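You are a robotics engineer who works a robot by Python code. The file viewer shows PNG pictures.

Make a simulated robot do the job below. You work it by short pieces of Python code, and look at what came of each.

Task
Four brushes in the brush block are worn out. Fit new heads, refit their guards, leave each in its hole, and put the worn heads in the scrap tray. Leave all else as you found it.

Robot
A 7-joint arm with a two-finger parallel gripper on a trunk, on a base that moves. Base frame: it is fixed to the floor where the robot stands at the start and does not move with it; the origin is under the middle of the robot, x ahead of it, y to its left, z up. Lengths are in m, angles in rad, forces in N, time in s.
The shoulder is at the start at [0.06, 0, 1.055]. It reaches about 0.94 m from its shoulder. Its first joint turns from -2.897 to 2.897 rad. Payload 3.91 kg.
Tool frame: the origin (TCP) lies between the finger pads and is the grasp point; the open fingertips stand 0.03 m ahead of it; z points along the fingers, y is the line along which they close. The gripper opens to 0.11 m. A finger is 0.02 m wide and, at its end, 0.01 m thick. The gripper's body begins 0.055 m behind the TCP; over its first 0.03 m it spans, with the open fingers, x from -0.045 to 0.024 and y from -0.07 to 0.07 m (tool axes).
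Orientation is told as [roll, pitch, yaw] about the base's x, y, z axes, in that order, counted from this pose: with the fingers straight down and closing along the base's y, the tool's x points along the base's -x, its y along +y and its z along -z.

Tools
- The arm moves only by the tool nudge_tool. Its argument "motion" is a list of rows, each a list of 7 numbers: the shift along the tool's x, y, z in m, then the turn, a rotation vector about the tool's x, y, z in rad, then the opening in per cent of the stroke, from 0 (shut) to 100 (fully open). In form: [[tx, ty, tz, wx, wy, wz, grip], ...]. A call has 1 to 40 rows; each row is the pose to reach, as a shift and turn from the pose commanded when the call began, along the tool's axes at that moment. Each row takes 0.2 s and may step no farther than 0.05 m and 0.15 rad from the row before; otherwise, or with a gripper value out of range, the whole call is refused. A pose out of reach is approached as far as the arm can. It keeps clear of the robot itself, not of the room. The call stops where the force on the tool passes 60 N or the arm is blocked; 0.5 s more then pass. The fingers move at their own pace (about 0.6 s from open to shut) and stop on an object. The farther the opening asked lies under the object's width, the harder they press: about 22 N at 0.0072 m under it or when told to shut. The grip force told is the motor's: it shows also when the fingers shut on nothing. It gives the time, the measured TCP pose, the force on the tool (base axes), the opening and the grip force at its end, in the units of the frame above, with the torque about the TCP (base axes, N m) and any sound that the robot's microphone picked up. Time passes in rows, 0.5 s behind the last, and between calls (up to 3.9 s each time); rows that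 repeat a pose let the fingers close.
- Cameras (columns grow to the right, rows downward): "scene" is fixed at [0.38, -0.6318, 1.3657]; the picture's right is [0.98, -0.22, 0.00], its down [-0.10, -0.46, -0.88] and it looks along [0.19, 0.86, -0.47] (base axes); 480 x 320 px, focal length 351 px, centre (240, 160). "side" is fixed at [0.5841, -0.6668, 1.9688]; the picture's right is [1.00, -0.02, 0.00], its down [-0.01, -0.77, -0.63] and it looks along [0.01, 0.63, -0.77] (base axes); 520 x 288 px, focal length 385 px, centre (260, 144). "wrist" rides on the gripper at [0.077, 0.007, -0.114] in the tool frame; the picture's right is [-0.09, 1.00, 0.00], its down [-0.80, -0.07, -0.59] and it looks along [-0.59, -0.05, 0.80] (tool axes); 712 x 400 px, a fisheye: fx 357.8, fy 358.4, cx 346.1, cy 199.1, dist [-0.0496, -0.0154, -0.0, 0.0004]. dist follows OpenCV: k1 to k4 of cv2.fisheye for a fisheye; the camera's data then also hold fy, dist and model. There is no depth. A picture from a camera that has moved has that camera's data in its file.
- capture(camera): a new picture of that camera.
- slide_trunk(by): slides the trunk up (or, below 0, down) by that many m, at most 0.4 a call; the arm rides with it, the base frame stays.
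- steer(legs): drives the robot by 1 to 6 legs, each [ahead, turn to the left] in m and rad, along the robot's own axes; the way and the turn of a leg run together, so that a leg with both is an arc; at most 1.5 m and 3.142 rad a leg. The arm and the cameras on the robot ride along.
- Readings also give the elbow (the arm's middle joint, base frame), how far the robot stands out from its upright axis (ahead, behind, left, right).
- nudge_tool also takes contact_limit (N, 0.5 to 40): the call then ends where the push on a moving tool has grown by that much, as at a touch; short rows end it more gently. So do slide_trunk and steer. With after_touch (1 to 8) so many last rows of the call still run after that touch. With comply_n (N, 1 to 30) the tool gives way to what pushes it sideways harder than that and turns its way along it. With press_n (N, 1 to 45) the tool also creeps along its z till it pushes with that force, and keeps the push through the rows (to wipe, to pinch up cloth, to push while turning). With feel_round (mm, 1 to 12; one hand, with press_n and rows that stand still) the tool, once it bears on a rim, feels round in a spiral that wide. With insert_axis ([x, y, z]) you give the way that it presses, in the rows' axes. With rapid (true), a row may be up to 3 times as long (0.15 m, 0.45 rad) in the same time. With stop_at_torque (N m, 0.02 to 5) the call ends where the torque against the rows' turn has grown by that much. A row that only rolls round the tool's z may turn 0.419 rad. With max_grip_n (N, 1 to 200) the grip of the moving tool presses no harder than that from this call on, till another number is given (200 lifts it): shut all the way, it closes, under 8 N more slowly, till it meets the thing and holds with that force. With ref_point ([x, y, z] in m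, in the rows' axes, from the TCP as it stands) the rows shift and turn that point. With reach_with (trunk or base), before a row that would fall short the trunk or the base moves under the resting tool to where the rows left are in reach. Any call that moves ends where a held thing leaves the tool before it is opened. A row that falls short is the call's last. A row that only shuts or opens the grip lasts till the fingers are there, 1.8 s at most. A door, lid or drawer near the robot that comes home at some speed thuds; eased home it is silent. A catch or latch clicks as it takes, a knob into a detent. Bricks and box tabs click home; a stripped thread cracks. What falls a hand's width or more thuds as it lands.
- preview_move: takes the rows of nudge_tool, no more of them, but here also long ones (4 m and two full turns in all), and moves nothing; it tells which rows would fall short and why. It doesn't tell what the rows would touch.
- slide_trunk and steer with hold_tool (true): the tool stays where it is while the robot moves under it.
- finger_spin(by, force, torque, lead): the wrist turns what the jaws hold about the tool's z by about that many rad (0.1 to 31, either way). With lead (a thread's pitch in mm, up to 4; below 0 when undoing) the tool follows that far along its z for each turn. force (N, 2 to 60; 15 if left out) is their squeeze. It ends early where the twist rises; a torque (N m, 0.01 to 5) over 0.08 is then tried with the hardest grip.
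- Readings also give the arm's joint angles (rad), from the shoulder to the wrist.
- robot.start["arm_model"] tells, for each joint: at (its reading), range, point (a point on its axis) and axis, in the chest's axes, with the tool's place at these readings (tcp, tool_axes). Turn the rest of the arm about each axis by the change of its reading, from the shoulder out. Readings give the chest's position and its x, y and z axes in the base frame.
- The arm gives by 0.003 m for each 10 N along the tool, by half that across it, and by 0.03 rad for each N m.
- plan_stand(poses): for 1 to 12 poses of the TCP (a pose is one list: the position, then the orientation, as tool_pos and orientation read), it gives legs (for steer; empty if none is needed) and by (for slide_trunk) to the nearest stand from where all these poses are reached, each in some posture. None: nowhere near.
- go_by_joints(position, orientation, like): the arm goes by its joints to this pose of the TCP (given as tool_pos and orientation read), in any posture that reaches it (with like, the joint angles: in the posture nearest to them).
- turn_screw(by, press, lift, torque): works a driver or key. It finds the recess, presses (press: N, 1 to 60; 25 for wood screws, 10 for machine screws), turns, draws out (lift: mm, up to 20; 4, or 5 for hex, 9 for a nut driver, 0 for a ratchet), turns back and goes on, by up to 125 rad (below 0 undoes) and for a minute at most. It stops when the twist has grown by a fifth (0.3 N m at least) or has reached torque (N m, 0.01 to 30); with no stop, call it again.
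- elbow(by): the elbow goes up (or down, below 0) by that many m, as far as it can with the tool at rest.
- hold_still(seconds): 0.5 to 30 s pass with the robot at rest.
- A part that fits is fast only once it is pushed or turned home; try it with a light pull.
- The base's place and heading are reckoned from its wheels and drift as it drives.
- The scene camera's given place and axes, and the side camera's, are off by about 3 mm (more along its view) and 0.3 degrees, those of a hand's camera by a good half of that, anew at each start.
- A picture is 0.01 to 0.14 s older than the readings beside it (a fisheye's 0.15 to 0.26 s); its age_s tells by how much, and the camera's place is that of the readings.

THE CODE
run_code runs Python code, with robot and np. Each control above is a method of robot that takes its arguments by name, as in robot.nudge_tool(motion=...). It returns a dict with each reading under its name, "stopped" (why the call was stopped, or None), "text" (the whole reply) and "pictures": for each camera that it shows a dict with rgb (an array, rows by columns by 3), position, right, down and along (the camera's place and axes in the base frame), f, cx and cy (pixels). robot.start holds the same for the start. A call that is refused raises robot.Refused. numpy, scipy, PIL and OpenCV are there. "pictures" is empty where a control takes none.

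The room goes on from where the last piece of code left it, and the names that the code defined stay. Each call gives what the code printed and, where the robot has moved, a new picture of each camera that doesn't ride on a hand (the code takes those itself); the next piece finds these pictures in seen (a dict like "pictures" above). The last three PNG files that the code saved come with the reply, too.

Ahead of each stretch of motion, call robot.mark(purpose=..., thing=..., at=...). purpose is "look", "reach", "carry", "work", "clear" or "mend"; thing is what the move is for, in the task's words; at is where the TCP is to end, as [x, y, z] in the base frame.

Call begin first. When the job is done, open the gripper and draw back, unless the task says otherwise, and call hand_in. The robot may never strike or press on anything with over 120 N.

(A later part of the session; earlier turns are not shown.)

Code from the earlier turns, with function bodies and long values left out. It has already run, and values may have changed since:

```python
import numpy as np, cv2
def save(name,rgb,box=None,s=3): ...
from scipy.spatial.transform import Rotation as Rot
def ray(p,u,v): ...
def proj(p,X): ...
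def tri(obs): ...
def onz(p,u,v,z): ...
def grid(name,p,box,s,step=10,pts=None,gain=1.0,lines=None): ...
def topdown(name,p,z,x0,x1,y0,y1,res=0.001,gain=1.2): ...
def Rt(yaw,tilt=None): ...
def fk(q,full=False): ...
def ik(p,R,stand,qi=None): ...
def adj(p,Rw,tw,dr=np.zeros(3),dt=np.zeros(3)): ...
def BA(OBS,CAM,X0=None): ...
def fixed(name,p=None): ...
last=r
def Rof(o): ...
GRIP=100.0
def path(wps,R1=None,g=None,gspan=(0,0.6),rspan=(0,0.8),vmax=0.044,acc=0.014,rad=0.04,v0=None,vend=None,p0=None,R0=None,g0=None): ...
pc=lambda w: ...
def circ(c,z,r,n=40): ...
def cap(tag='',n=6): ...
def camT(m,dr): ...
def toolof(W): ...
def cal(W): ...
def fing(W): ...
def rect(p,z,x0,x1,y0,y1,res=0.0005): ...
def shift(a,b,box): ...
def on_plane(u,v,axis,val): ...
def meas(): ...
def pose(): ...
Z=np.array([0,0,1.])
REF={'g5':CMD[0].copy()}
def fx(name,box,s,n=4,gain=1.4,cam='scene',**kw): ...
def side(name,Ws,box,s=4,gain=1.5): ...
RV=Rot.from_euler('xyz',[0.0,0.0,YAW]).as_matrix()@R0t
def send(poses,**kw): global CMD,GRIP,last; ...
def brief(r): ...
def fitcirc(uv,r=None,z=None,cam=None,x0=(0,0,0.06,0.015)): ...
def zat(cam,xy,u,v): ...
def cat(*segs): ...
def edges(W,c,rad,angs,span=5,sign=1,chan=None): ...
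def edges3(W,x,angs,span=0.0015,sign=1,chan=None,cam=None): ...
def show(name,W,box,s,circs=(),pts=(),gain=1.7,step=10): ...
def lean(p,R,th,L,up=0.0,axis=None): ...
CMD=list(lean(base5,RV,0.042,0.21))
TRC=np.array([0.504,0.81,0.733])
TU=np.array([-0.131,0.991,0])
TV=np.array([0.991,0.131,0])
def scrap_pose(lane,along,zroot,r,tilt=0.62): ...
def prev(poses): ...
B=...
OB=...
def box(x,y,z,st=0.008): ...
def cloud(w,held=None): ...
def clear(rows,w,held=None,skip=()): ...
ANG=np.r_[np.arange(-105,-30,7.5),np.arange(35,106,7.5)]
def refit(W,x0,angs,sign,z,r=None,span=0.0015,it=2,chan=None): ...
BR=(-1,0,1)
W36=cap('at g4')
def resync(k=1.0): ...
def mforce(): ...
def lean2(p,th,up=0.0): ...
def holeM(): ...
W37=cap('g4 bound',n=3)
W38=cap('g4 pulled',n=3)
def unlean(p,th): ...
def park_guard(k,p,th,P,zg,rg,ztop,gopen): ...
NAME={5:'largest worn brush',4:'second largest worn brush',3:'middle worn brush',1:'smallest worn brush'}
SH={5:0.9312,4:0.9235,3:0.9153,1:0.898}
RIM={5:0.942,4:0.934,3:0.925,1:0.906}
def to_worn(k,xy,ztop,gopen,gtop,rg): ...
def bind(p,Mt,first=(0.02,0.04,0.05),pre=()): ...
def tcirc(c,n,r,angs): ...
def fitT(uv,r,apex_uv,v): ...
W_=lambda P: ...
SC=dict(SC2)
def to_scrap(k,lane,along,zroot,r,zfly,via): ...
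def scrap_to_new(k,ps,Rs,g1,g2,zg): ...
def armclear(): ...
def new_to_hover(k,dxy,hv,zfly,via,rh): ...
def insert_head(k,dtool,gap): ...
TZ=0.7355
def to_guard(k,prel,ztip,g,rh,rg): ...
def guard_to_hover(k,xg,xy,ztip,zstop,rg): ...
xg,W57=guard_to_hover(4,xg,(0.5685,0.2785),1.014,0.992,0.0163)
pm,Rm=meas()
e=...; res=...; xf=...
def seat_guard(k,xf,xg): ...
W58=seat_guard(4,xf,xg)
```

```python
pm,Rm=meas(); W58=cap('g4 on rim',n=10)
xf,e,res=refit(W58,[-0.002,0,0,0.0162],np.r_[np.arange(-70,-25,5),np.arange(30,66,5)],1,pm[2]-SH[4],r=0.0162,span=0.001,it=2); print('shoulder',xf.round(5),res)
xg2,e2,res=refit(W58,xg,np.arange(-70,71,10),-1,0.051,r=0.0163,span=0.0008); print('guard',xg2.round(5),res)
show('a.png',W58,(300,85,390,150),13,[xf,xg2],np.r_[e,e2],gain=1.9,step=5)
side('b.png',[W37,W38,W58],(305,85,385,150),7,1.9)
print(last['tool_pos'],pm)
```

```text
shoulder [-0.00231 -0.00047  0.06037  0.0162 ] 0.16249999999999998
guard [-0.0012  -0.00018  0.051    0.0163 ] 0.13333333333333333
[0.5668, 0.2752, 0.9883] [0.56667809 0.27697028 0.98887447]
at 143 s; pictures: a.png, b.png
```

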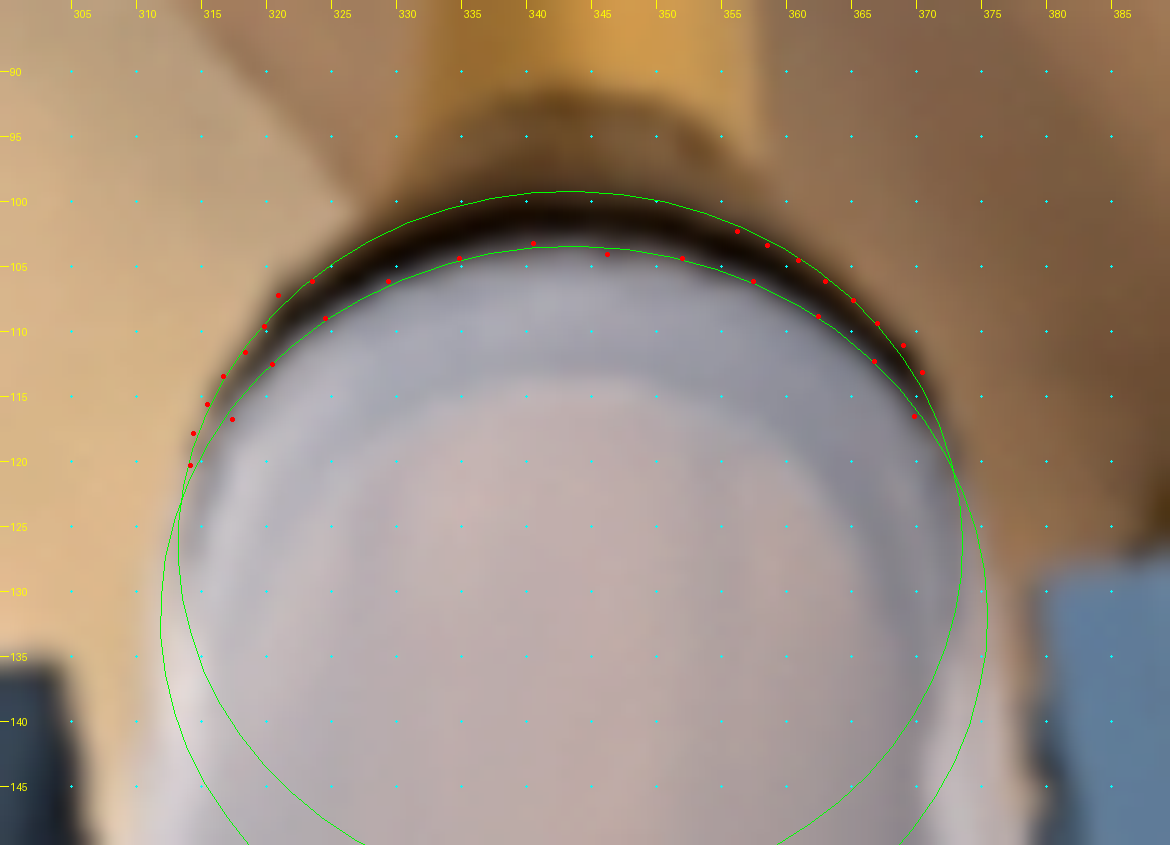

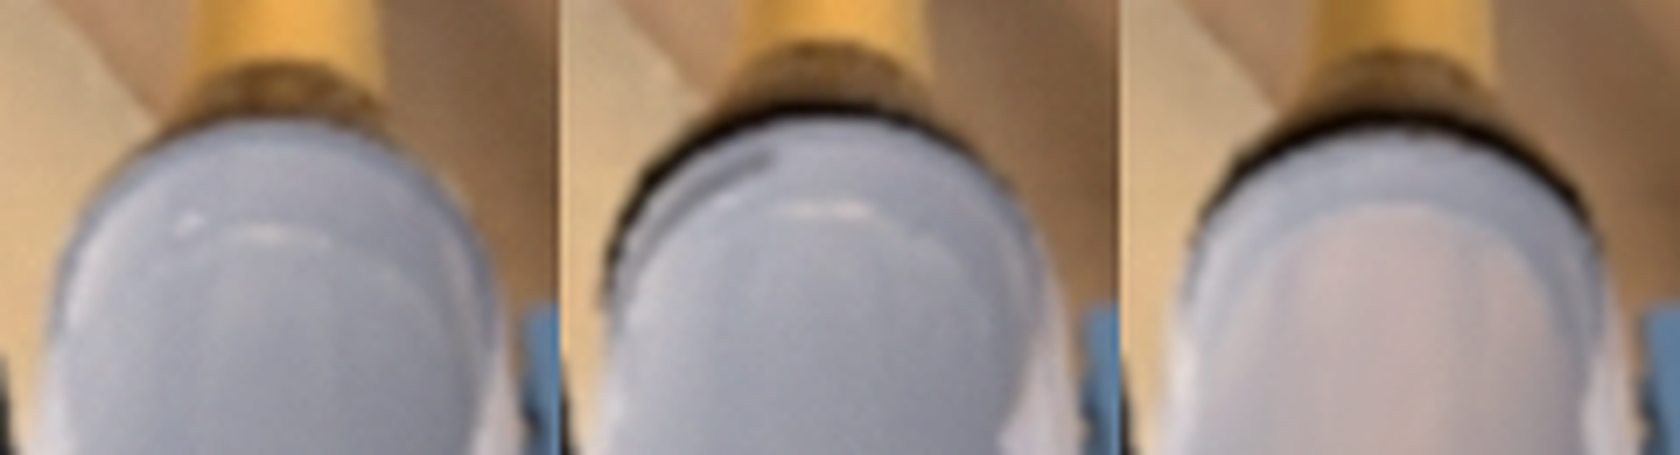

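```python
p0=CMD[0].copy(); p1=p0+RV@np.array([-0.0013,-0.0002,0])
r=send([(p0+(p1-p0)*0.5+Z*0.002,RV,0),(p1+Z*0.002,RV,0)]+[(p1-Z*x,RV,0) for x in(0.0,0.003,0.006,0.009,0.012,0.016)],contact_limit=5); CMD[0][:2]=p1[:2]
tr=p0[2]-CMD[0][2]; print('travel',tr)
if r['stopped'] and tr>0.005:
    p2=CMD[0].copy(); r=send([(p2-Z*x,RV,0) for x in(0.004,0.008,0.008)])
W59=cap('g4 on',n=4); side('a.png',[W37,W58,W59],(305,85,385,150),7,1.9)
q=fx('b.png',(220,105,262,165),16,n=8,gain=1.6,step=5)
```

```text
t 144.9 F [0.6, 0.0, 0.1] T [0.05, 0.06, 0.01] w 0.0318 gf 22.3
    stopped in row 8: the force on the tool changed by as much as was asked; the commanded pose now lies on the row's line, as far along as the tool got
    meas [0.5677 0.2765 0.9787] [-7.0000e-03 -6.0000e-04  1.3869e+00] aim [0.5675 0.2787 0.9729] err mm [ 0.2 -2.2  5.8]
travel 0.010238847159482312
t 145.5 F [-1.4, -0.6, 22.4] T [0.06, 0.2, 0.04] w 0.0318 gf 21.6
    heard: snap
    meas [0.5674 0.2766 0.9786] [-0.0052 -0.0054  1.3893] aim [0.5675 0.2787 0.9707] err mm [-0.1 -2.1  7.9]
at 146 s; pictures: scene, side, a.png, b.png
```

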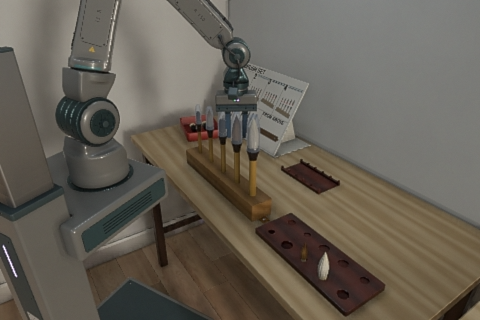

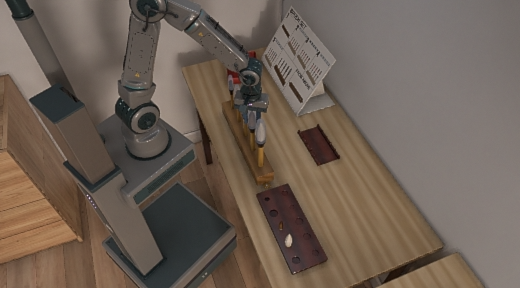

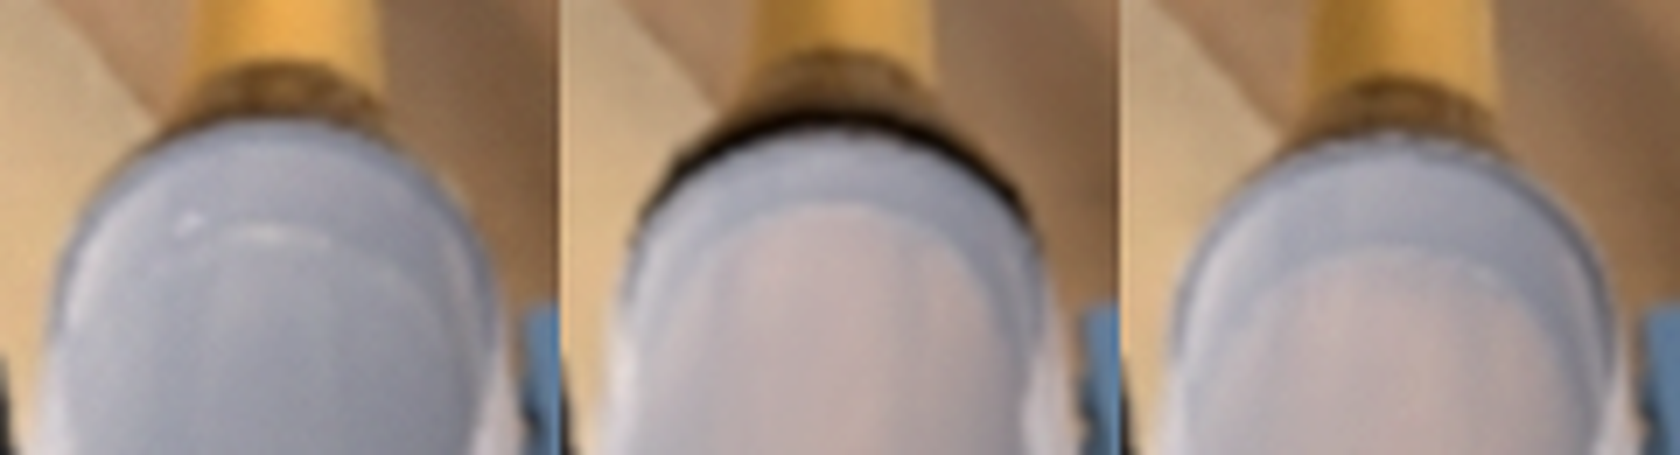

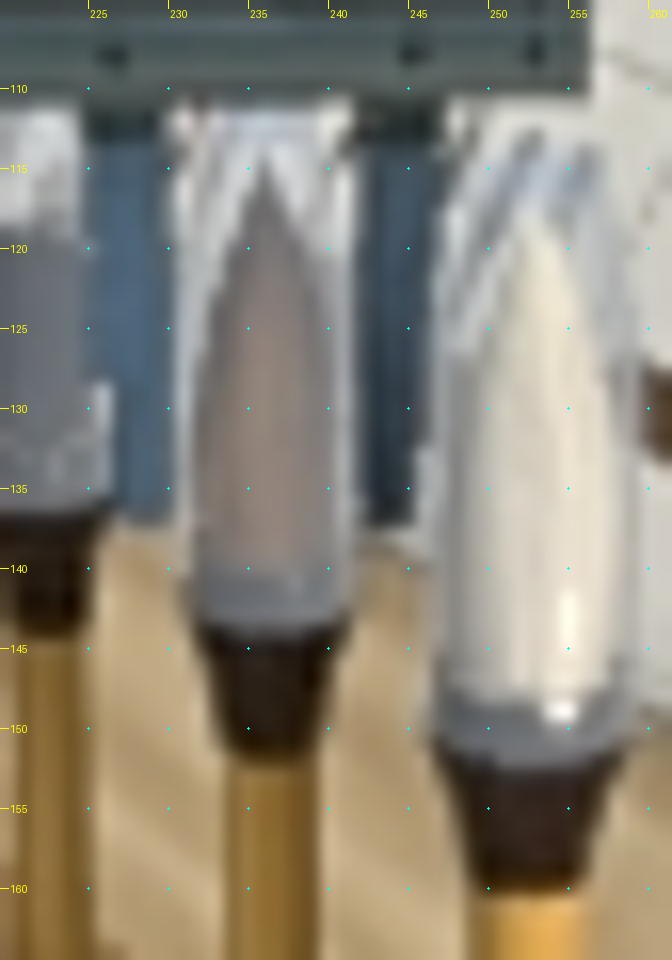

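```python
def next_guard(kprev,k,prel,topprev,rprev,xy,top,rg,g1,g2,zt=None,via=()):
    OB['b%d'%kprev]=[prel[:2].copy(),topprev,rprev]
    gp=np.array([*xy,top-0.042]); zt=zt or topprev+0.06
    robot.mark(purpose='reach',thing=NAME[k]+': guard',at=list(gp))
    rows=[(prel,RV,0),(prel,RV,g1)]+path([[*prel[:2],zt]]+list(via)+[[*gp[:2],max(zt-0.012,0) if not via else top+0.055],gp],RV,g=g2,g0=g1,gspan=(0.4,0),p0=prel,rad=[0.025]+[0.03]*(len(via)+1),v0=0.008,vend=0.006)
    c=clear(rows,g2*0.0011); print(c); assert all(v[0]>=0.004 for v in c.values())
    send(rows); resync(0.7)
    W=cap('at g%d'%k); pm,Rm=meas()
    xg,e,res=refit(W,[0,0,0,rg],np.arange(-80,81,10),-1,pm[2]-SH[k],chan=BR,span=0.003,it=3); print('guard',xg.round(5),res)
    show('a.png',W,(280,60,410,250),5,[xg],e,gain=1.5); return W,xg
W60,xg=next_guard(4,3,CMD[0]+Z*0.0075,1.024,0.0165,(0.5385,0.3545),1.007,0.0138,pc(0.052),pc(0.050))
```

```text
{'b2': (0.03, 11), 'b3': (0.009, 11), 'b4': (0.005, 0), 'b5': (0.021, 2)}
t 148.4 F [0.0, -0.4, -0.3] T [0.03, -0.02, 0.01] w 0.0503 gf 0.0
    meas [0.5362 0.3531 0.9611] [-0.0078  0.0046  1.3883] aim [0.5385 0.3545 0.965 ] err mm [-2.3 -1.4 -3.9]
guard [ 1.550e-03 -8.000e-05  4.060e-02  1.407e-02] 0.11466666666666668
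at 148 s; pictures: scene, side, a.png
```

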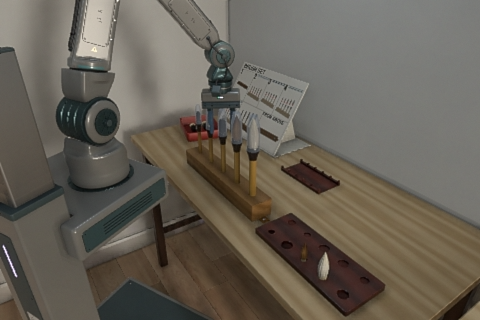

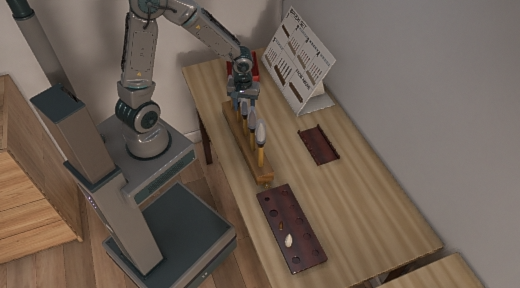

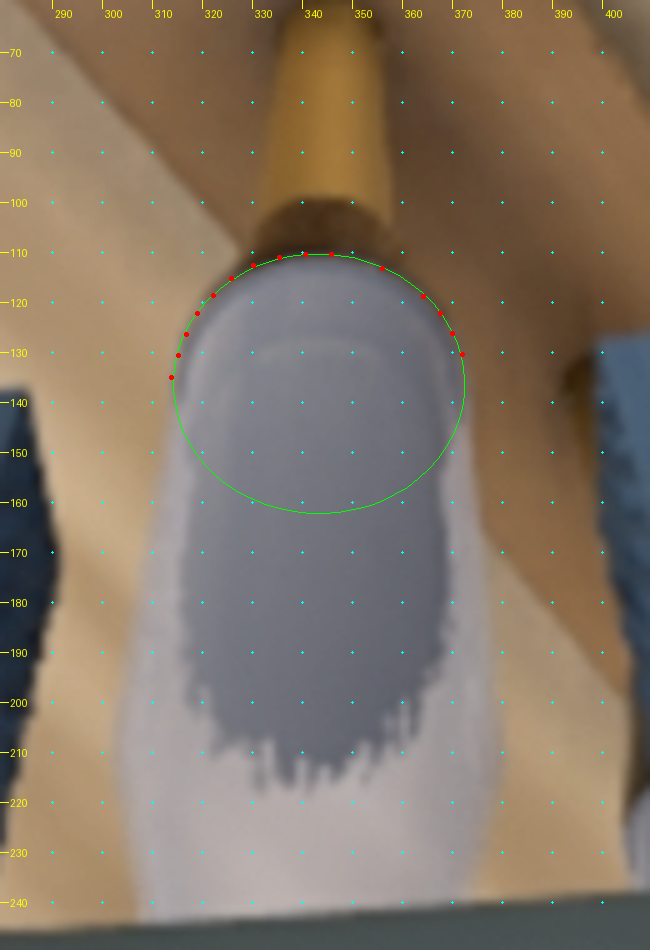

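```python
def pull_loose(p,th,first=(0.002,0.004,0.006,0.008),more=((0.010,0.012),(0.014,0.016))):
    send([(*lean2(p,th,u),0) for u in first]); u=first[-1]
    for m in more:
        if 'pop' in last['text']: break
        send([(*lean2(p,th,x),0) for x in m]); u=m[-1]
    return u,'pop' in last['text']
p3=CMD[0]+RV@np.array([0.0012,-0.0003,-0.003]); REF['g3']=p3.copy()
robot.mark(purpose='work',thing=NAME[3]+': guard',at=list(p3+Z*0.008))
th=bind(p3,0.3,first=(0.02,0.04,0.055),pre=[(p3,RV,GRIP),(p3,RV,0),(p3,RV,0)])
W61=cap('g3 bound',n=3)
u,popped=pull_loose(p3,th,first=(0.002,0.004,0.006),more=((0.008,0.010),)); print(u,popped)
W62=cap('g3 pulled',n=3); side('a.png',[W60,W61,W62],(290,30,400,240),4.5,1.5)
q=fx('b.png',(205,100,245,175),13,n=8,gain=1.6,step=5)
```

```text
t 150.4 F [3.0, 0.1, -0.1] T [-0.03, -0.12, 0.0] w 0.0281 gf 22.5
    meas [0.5282 0.3555 0.9672] [-5.7500e-02  5.0000e-04  1.3891e+00] aim [0.5261 0.3543 0.965 ] err mm [2.1 1.2 2.3]
   th 0.055 M [-0.05  0.48  0.  ]
t 151.4 F [0.8, 1.0, 0.2] T [-0.03, -0.05, 0.03] w 0.0281 gf 22.2
    heard: pop
    meas [0.5281 0.3548 0.974 ] [-0.0539  0.0045  1.389 ] aim [0.5258 0.3543 0.971 ] err mm [2.3 0.5 3.1]
0.006 True
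at 151 s; pictures: scene, side, a.png, b.png
```

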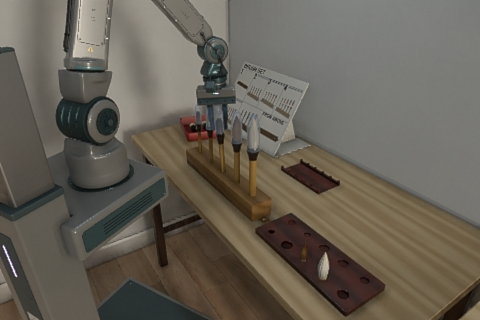

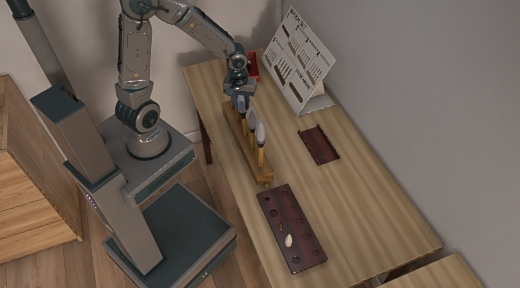

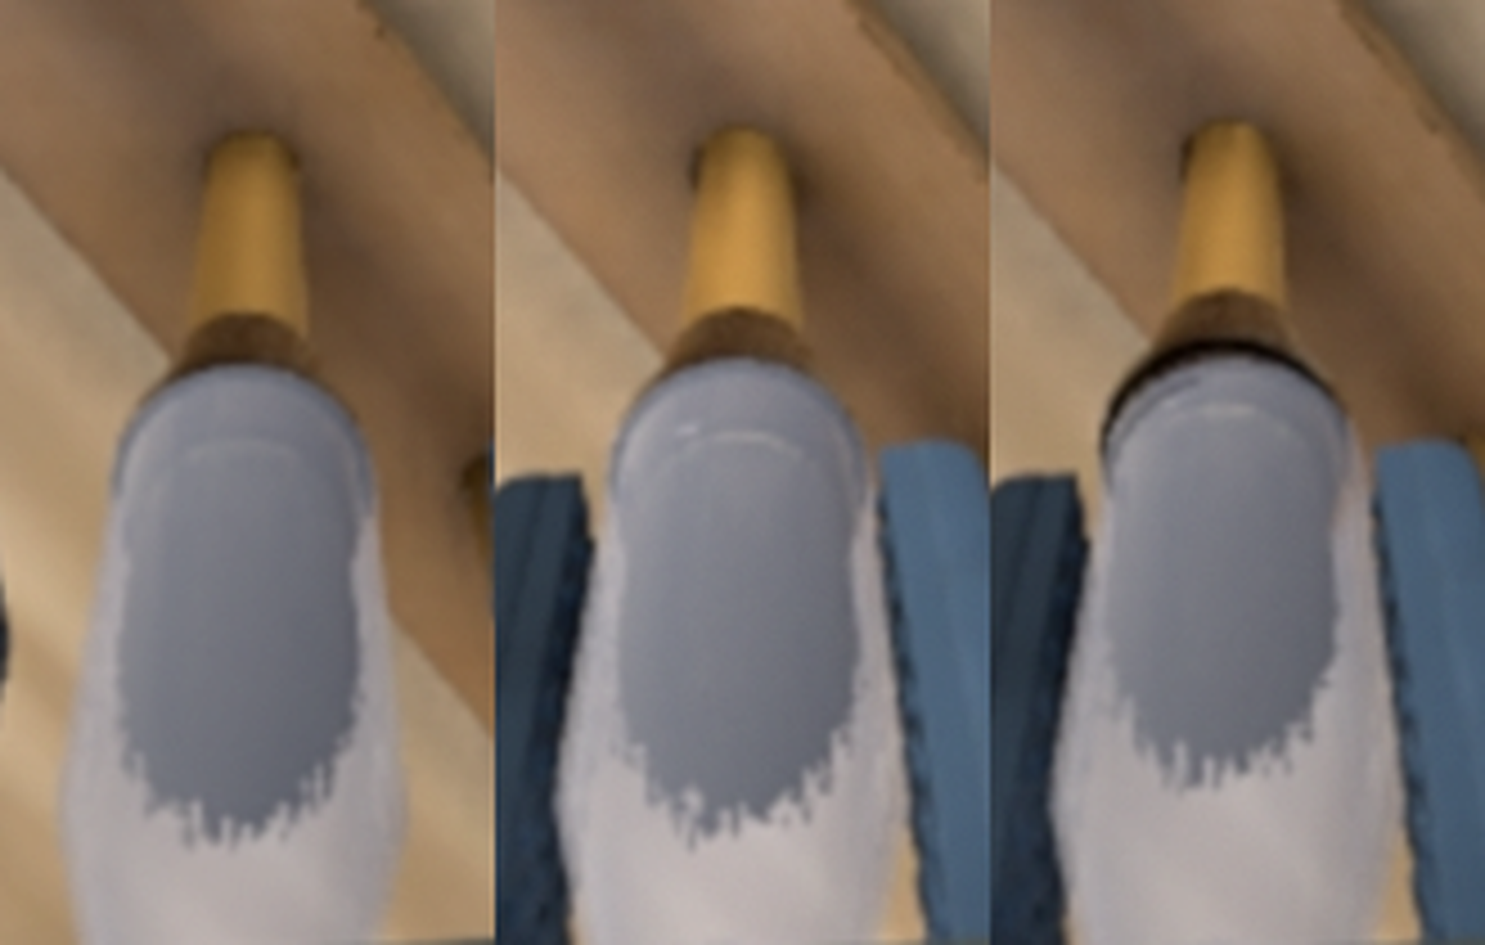

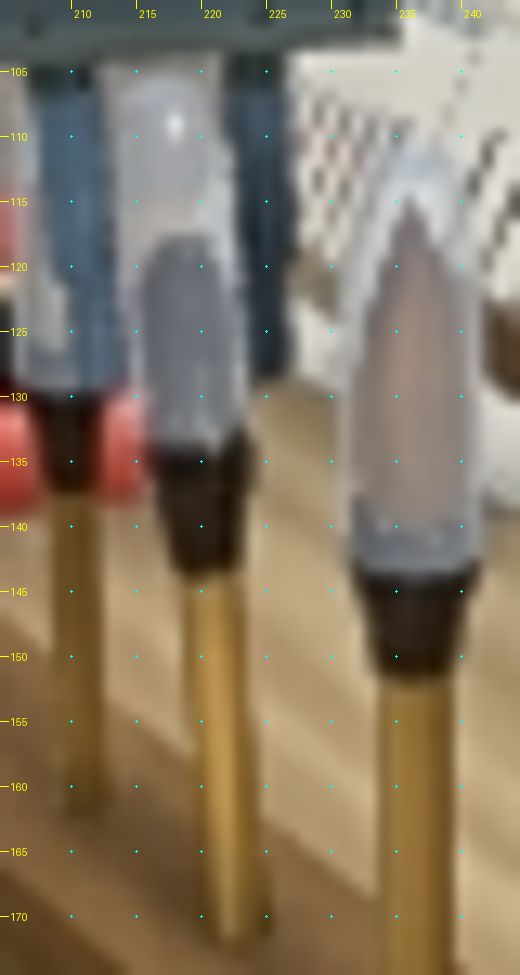

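```python
def park_guard(k,p,th,P,zg,rg,ztop,u0=0.006):
    robot.mark(purpose='carry',thing=NAME[k]+': guard',at=[*P,TZ+zg])
    r1=[(*lean2(p,t,u0+u),0) for t,u in((th*0.6,0.001),(th*0.2,0.003),(0,0.010))]; q=r1[-1][0]; zt=ztop+zg+0.035
    r2=path([[*q[:2],zt],[*P,zt-0.01],[*P,TZ+zg+0.008]],RV,p0=q,R0=RV,g=0,g0=0,rad=[0.025,0.08],v0=0.014,vend=0.005,acc=0.012)
    c=clear(r1+r2,2*rg,(rg,zg),skip=('b%d'%k,)); print(c); assert all(v[0]>=0.010 for v in c.values())
    send(r1+r2); print(armclear())
    p0=CMD[0].copy()
    r=send([(p0-Z*d,RV,0) for d in(0.004,0.007,0.010,0.013,0.016,0.019)],contact_limit=2.5)
    assert r['stopped']
    REF['park%d'%k]=CMD[0].copy(); return cap('g%d parked'%k)
CMD[0]=CMD[0]+np.array([0.0016,0.001,0.0027]); p3=p3+np.array([0.0016,0.001,0.0027])  # record only
P3=np.array([0.682,0.362])
W63=park_guard(3,p3,th,P3,0.047,0.0141,0.982)
show('a.png',W63,(280,70,410,250),5,gain=1.5)
q=fx('b.png',(208,108,238,152),20,n=8,gain=1.8,step=5)
print([(v,round(float(zat(SC,B[3],222,v)),4)) for v in range(115,150,5)])
```

```text
{'b2': (0.039, 0), 'b4': (0.029, 1)}
t 155.4 F [-0.3, -0.4, -0.5] T [0.04, 0.01, 0.01] w 0.0281 gf 22.0
    meas [0.6846 0.3605 0.789 ] [-0.0021  0.0035  1.3898] aim [0.682  0.362  0.7905] err mm [ 2.6 -1.5 -1.5]
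{'b1': 0.211, 'b2': 0.143, 'b3': 0.095, 'b4': 0.099, 'b5': 0.143, 'n1': 0.431, 'n3': 0.473}
t 156.7 F [0.3, 0.0, 0.0] T [-0.03, 0.0, 0.02] w 0.0281 gf 22.0
    stopped in row 4: the force on the tool changed by as much as was asked; the commanded pose now lies on the row's line, as far along as the tool got
    meas [0.6834 0.3609 0.7819] [-0.0015  0.0031  1.39  ] aim [0.682  0.362  0.7715] err mm [ 1.4 -1.1 10.4]
[(115, 0.9857), (120, 0.9697), (125, 0.9534), (130, 0.9369), (135, 0.9201), (140, 0.9031), (145, 0.8859)]
at 157 s; pictures: scene, side, a.png, b.png
```

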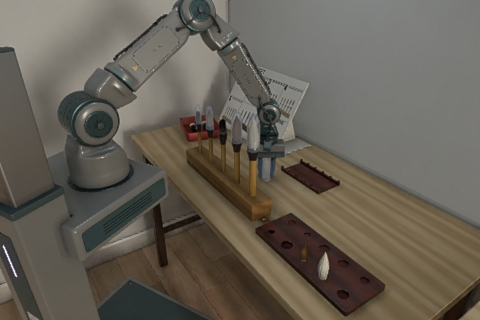

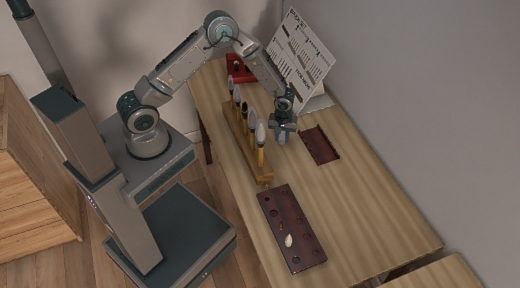

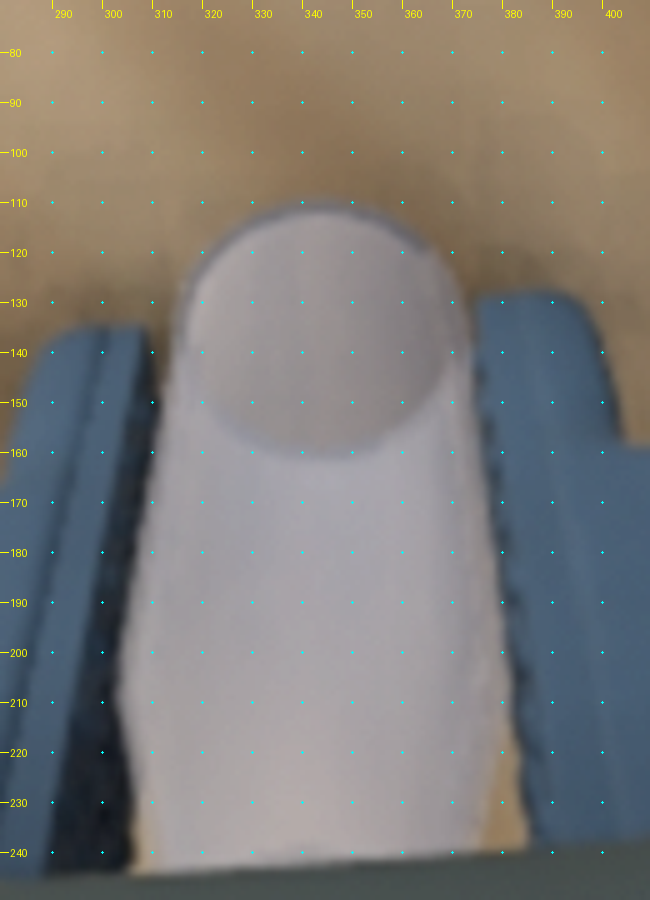

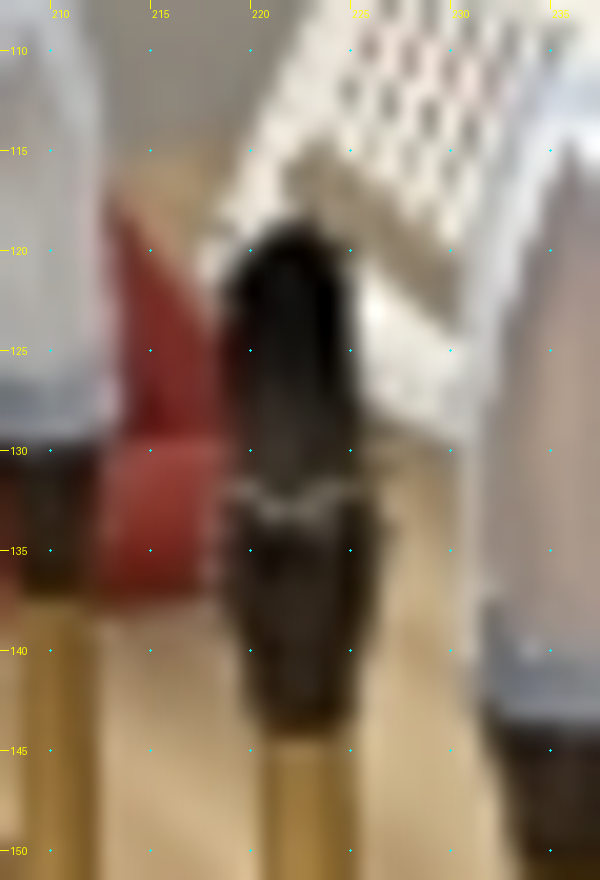

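```python
def to_worn(k,xy,ztop,gopen,gtop,rg):
    gp=np.array([*xy,RIM[k]+0.0385]); p0=CMD[0].copy()
    OB['b%d'%k]=[np.array(xy),ztop,rg]; OB['park']=[p0[:2].copy(),gtop,rg]
    robot.mark(purpose='reach',thing=NAME[k]+': worn head',at=list(gp))
    zt=ztop+0.075
    rows=[(p0,RV,gopen)]+path([[*p0[:2],zt],[*xy,zt],gp],RV,g=gopen,g0=gopen,rad=[0.10,0.035],v0=0.012,vend=0.003,acc=0.011)
    c=clear(rows,gopen*0.0011); print(c); assert all(v[0]>=0.004 for v in c.values())
    send(rows)
    return cap('at worn%d'%k)
W64=to_worn(3,(0.538,0.3535),0.978,pc(0.048),0.824,0.0141)
pm,Rm=meas()
xf,e,res=refit(W64,[0,0,0,0.0139],ANG[1:-1],1,pm[2]-SH[3],span=0.003,it=3); print('shoulder',xf.round(5),res)
show('a.png',W64,(280,60,410,250),5,[xf],e,gain=1.8)
q=fx('b.png',(205,105,240,152),18,n=8,gain=1.8,step=5)
```

```text
{'b2': (0.034, 14), 'b3': (0.01, 11), 'b4': (0.028, 14), 'park': (0.01, 0)}
t 160.4 F [0.0, -0.4, 0.1] T [-0.01, 0.01, 0.01] w 0.0483 gf 0.1
    meas [0.539  0.3546 0.9676] [-0.0045  0.0025  1.3888] aim [0.538  0.3535 0.9685] err mm [ 1.   1.1 -0.9]
shoulder [ 0.00158 -0.00086  0.04724  0.01417] 0.05777777777777778
at 160 s; pictures: scene, side, a.png, b.png
```

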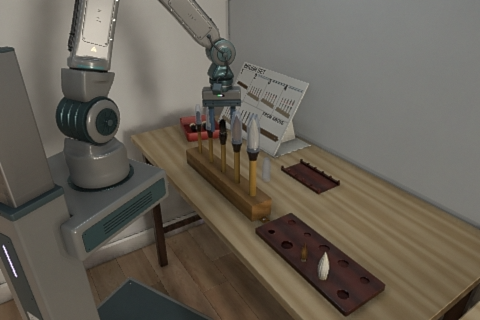

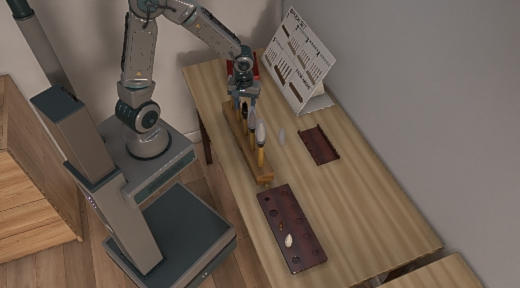

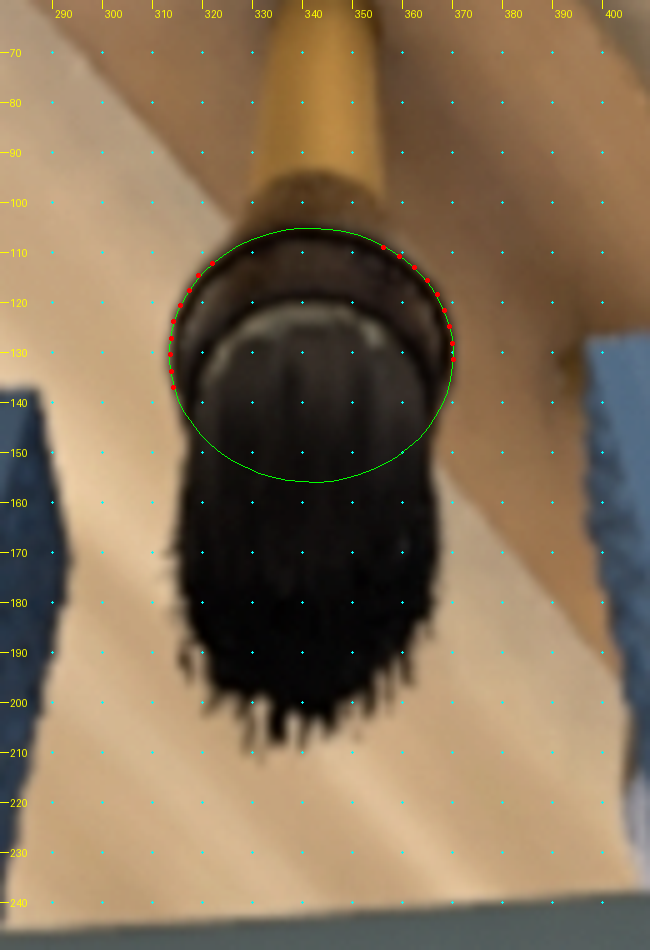

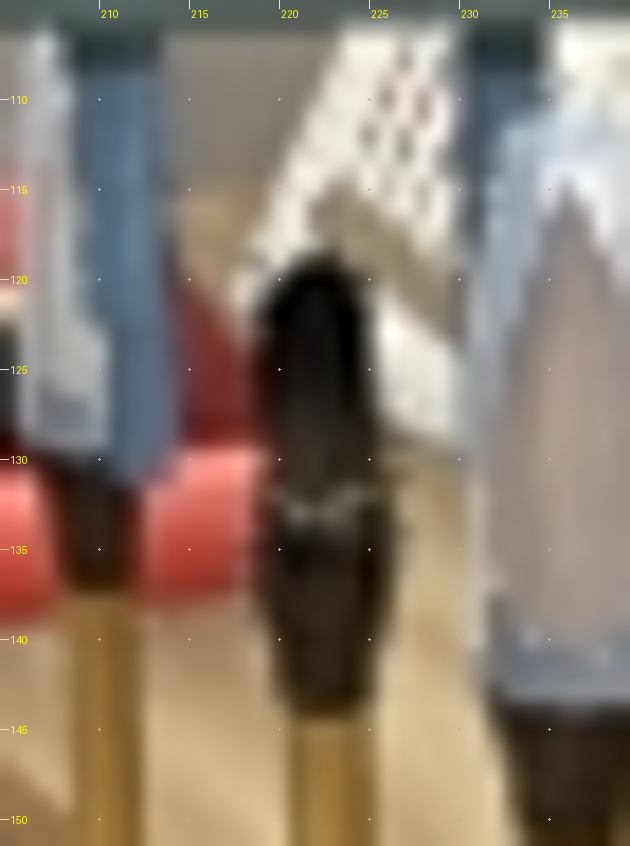

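```python
ph=CMD[0]+RV@np.array([0.0012,-0.001,0]); REF['h3']=ph.copy()
robot.mark(purpose='work',thing=NAME[3]+': worn head',at=list(ph+Z*0.012))
th=bind(ph,0.5,first=(0.02,0.04,0.056),pre=[(ph,RV,GRIP),(ph,RV,0),(ph,RV,0)])
assert last['gripper_width']<0.022
W65=cap('h3 bound',n=3)
u,popped=pull_loose(ph,th,first=(0.002,0.0045,0.007,0.0095),more=((0.012,0.014),)); print(u,popped)
W66=cap('h3 pulled',n=3); side('a.png',[W64,W65,W66],(290,30,400,240),4.5,1.8)
q=fx('b.png',(205,100,245,175),13,n=8,gain=1.6,step=5)
```

```text
t 162.5 F [0.7, 0.1, -0.1] T [-0.06, -0.12, 0.0] w 0.0203 gf 21.6
    meas [0.5288 0.355  0.9686] [-0.058   0.      1.3869] aim [0.5276 0.3542 0.9682] err mm [1.3 0.8 0.5]
   th 0.056 M [-0.08  0.02  0.  ]
t 162.9 F [3.4, 0.4, 0.7] T [0.03, -0.23, -0.03] w 0.0203 gf 22.0
    meas [0.5273 0.3536 0.9693] [-0.0656 -0.0026  1.3871] aim [0.5256 0.3546 0.9681] err mm [ 1.7 -1.   1.2]
   th 0.066 M [-0.05  0.46 -0.03]
t 163.5 F [5.8, 0.0, -1.8] T [0.05, -0.32, -0.01] w 0.0203 gf 21.6
    meas [0.5263 0.3542 0.9686] [-0.066  -0.0037  1.3874] aim [0.5246 0.3547 0.968 ] err mm [ 1.8 -0.5  0.6]
   th 0.071 M [ 0.05  0.86 -0.01]
t 164.7 F [4.9, -0.4, -2.7] T [-0.02, -0.23, 0.02] w 0.0203 gf 21.7
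    heard: pop
    meas [0.5249 0.3538 0.977 ] [-6.4100e-02 -6.0000e-04  1.3872e+00] aim [0.5239 0.3549 0.9775] err mm [ 1.  -1.1 -0.5]
0.0095 True
at 165 s; pictures: scene, side, a.png, b.png
```

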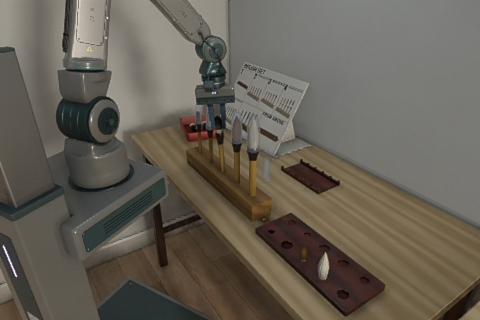

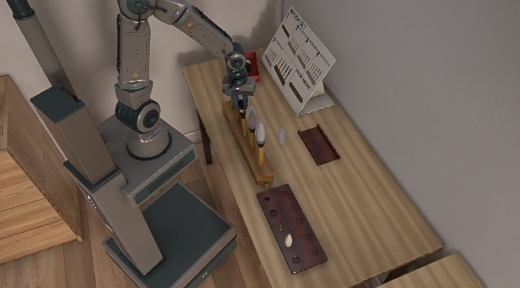

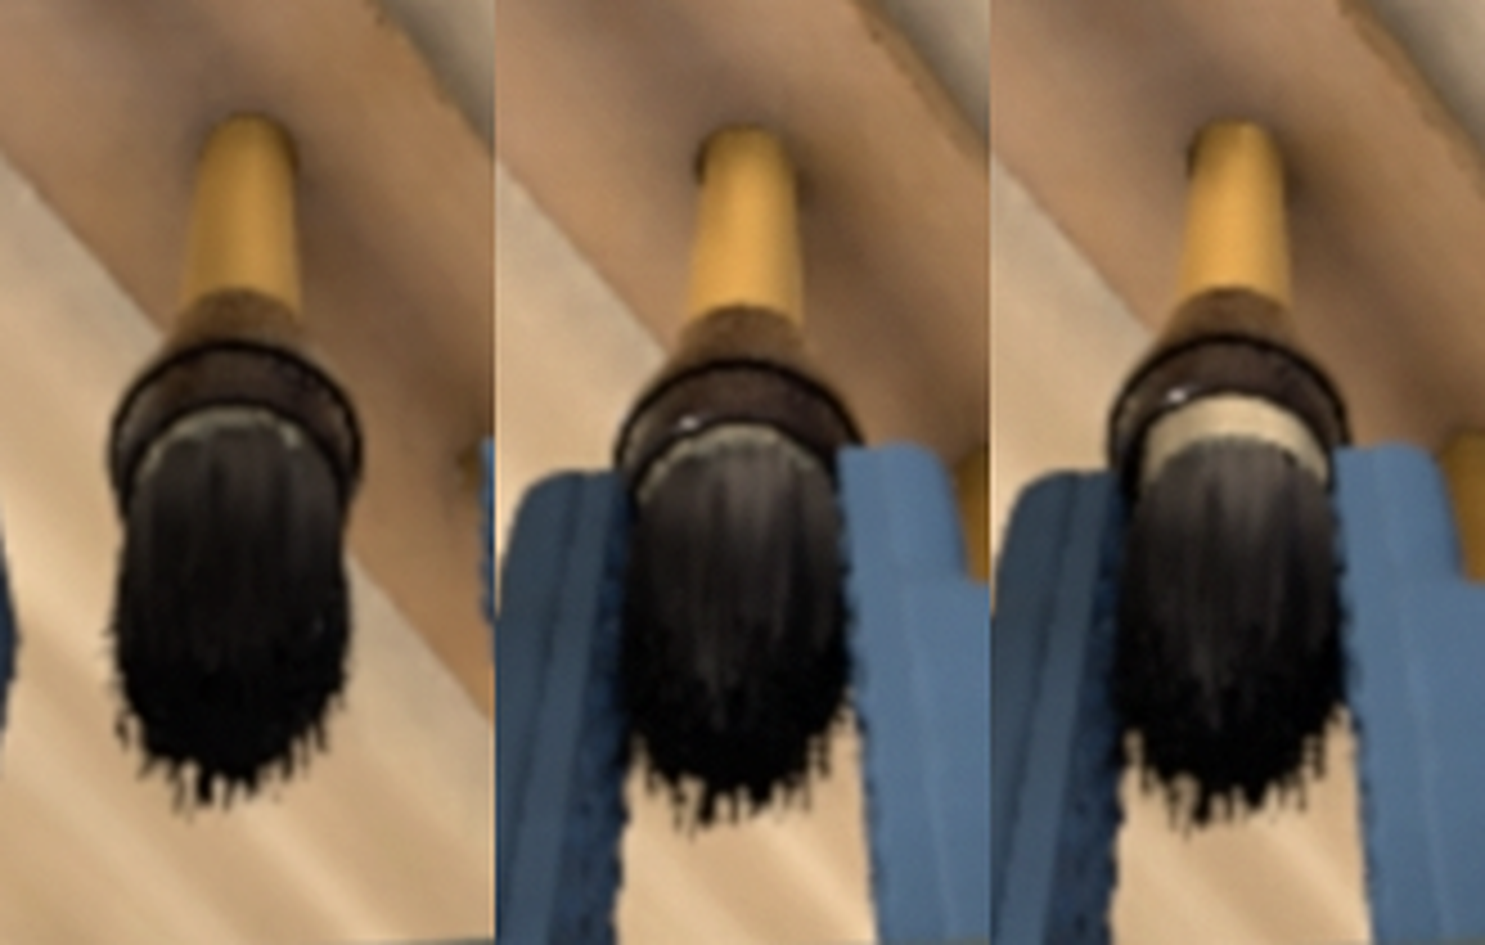

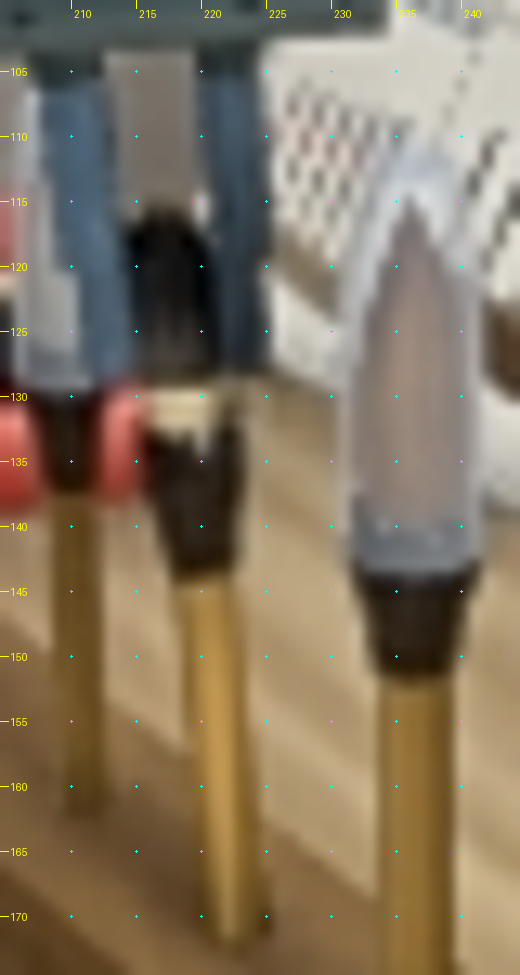

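```python
def scrap_pose(lane,along,zroot,r,tilt=0.58,yaw=1.35):
    R0_=Rt(yaw); R=Rot.from_rotvec(-R0_[:,1]*tilt).as_matrix()@R0_
    root=TRC+TV*lane+TU*along+Z*(r*np.sin(tilt)+0.004)
    return root-R[:,2]*zroot,R
print(scrap_pose(0.027,-0.028,0.049,0.01)[1][:,2])
robot.mark(purpose='carry',thing=NAME[3]+': worn head',at=list(scrap_pose(0.027,-0.028,0.049,0.01)[0]))
send([(*lean2(ph,t,u),0) for t,u in((0.05,0.009),(0.025,0.010),(0.003,0.013),(0,0.024))])
W67=cap('worn3 out'); pm,Rm=meas()
xf,e,res=refit(W67,[0,0,0,0.0141],ANG[1:-1],1,pm[2]-SH[3],span=0.003,it=3); print('shoulder',xf.round(5),res,(pm+Rm@xf[:3]).round(4))
xw,_,res=refit(W67,[-0.001,0,0,0.010],np.arange(-70,71,10),-1,0.049,span=0.002); print('worn root',xw.round(4),res)
show('a.png',W67,(290,50,400,220),6,[xf,xw],e,gain=1.8)
q=fx('b.png',(205,100,245,175),13,n=8,gain=1.6,step=5)
```

```text
[ 0.12002091  0.53471976 -0.83646265]
t 166.0 F [0.3, 0.1, 0.5] T [-0.03, 0.02, 0.0] w 0.0203 gf 21.7
    meas [0.5388 0.3497 0.9931] [-5.3000e-03 -1.0000e-03  1.3896e+00] aim [0.5388 0.3521 0.9925] err mm [ 0.1 -2.4  0.6]
shoulder [-0.0032   0.00058  0.07262  0.01415] 0.07611111111111112 [0.5389 0.3534 0.9203]
worn root [-0.0005 -0.      0.049   0.0105] 0.05928571428571428
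at 166 s; pictures: scene, side, a.png, b.png
```

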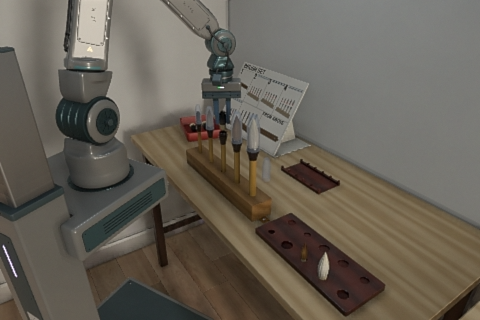

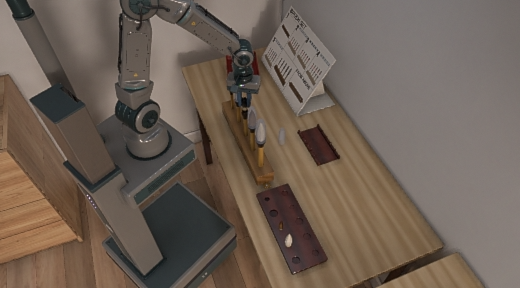

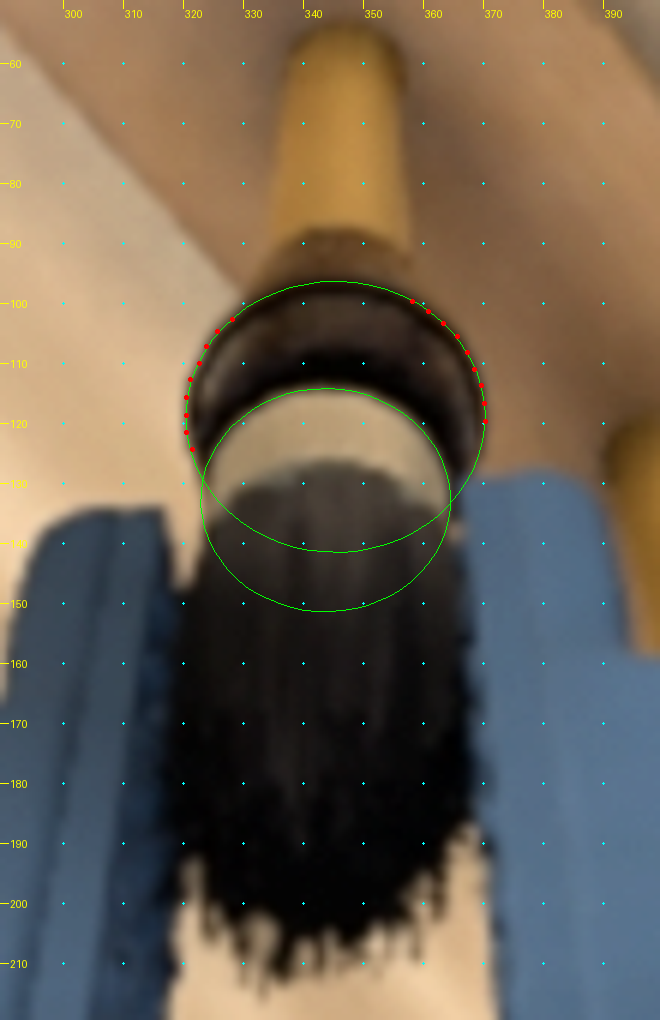

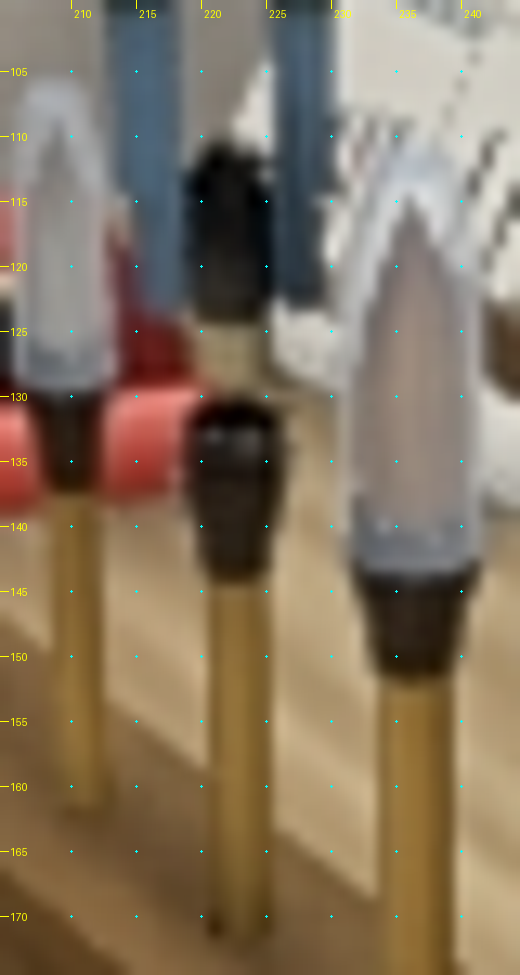

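```python
OB['b3']=[np.array([0.5389,0.3534]),RIM[3]+0.001,0.0142]; F3=np.array([0.5389,0.3534])
ps,Rs=to_scrap(3,0.025,-0.028,0.049,0.0105,1.075,[0.535,0.62,1.04])
print(armclear())
W68=cap('worn3 in tray',n=2); save('w.png',W68['rgb'],s=1.5)
```

```text
17 {'b1': (0.023, 10), 'b2': (0.024, 3)}
t 170.2 F [-0.3, 0.0, -0.6] T [0.02, 0.01, -0.02] w 0.0203 gf 22.4
    meas [0.5273 0.7595 0.7912] [-0.0031 -0.5816  1.3468] aim [0.5266 0.7593 0.7932] err mm [ 0.8  0.2 -2.1]
{'b1': 0.1, 'b2': 0.148, 'b3': 0.246, 'b4': 0.25, 'b5': 0.292, 'n1': 0.588, 'n3': 0.622, 'park': 0.351}
at 170 s; pictures: scene, side, w.png
```

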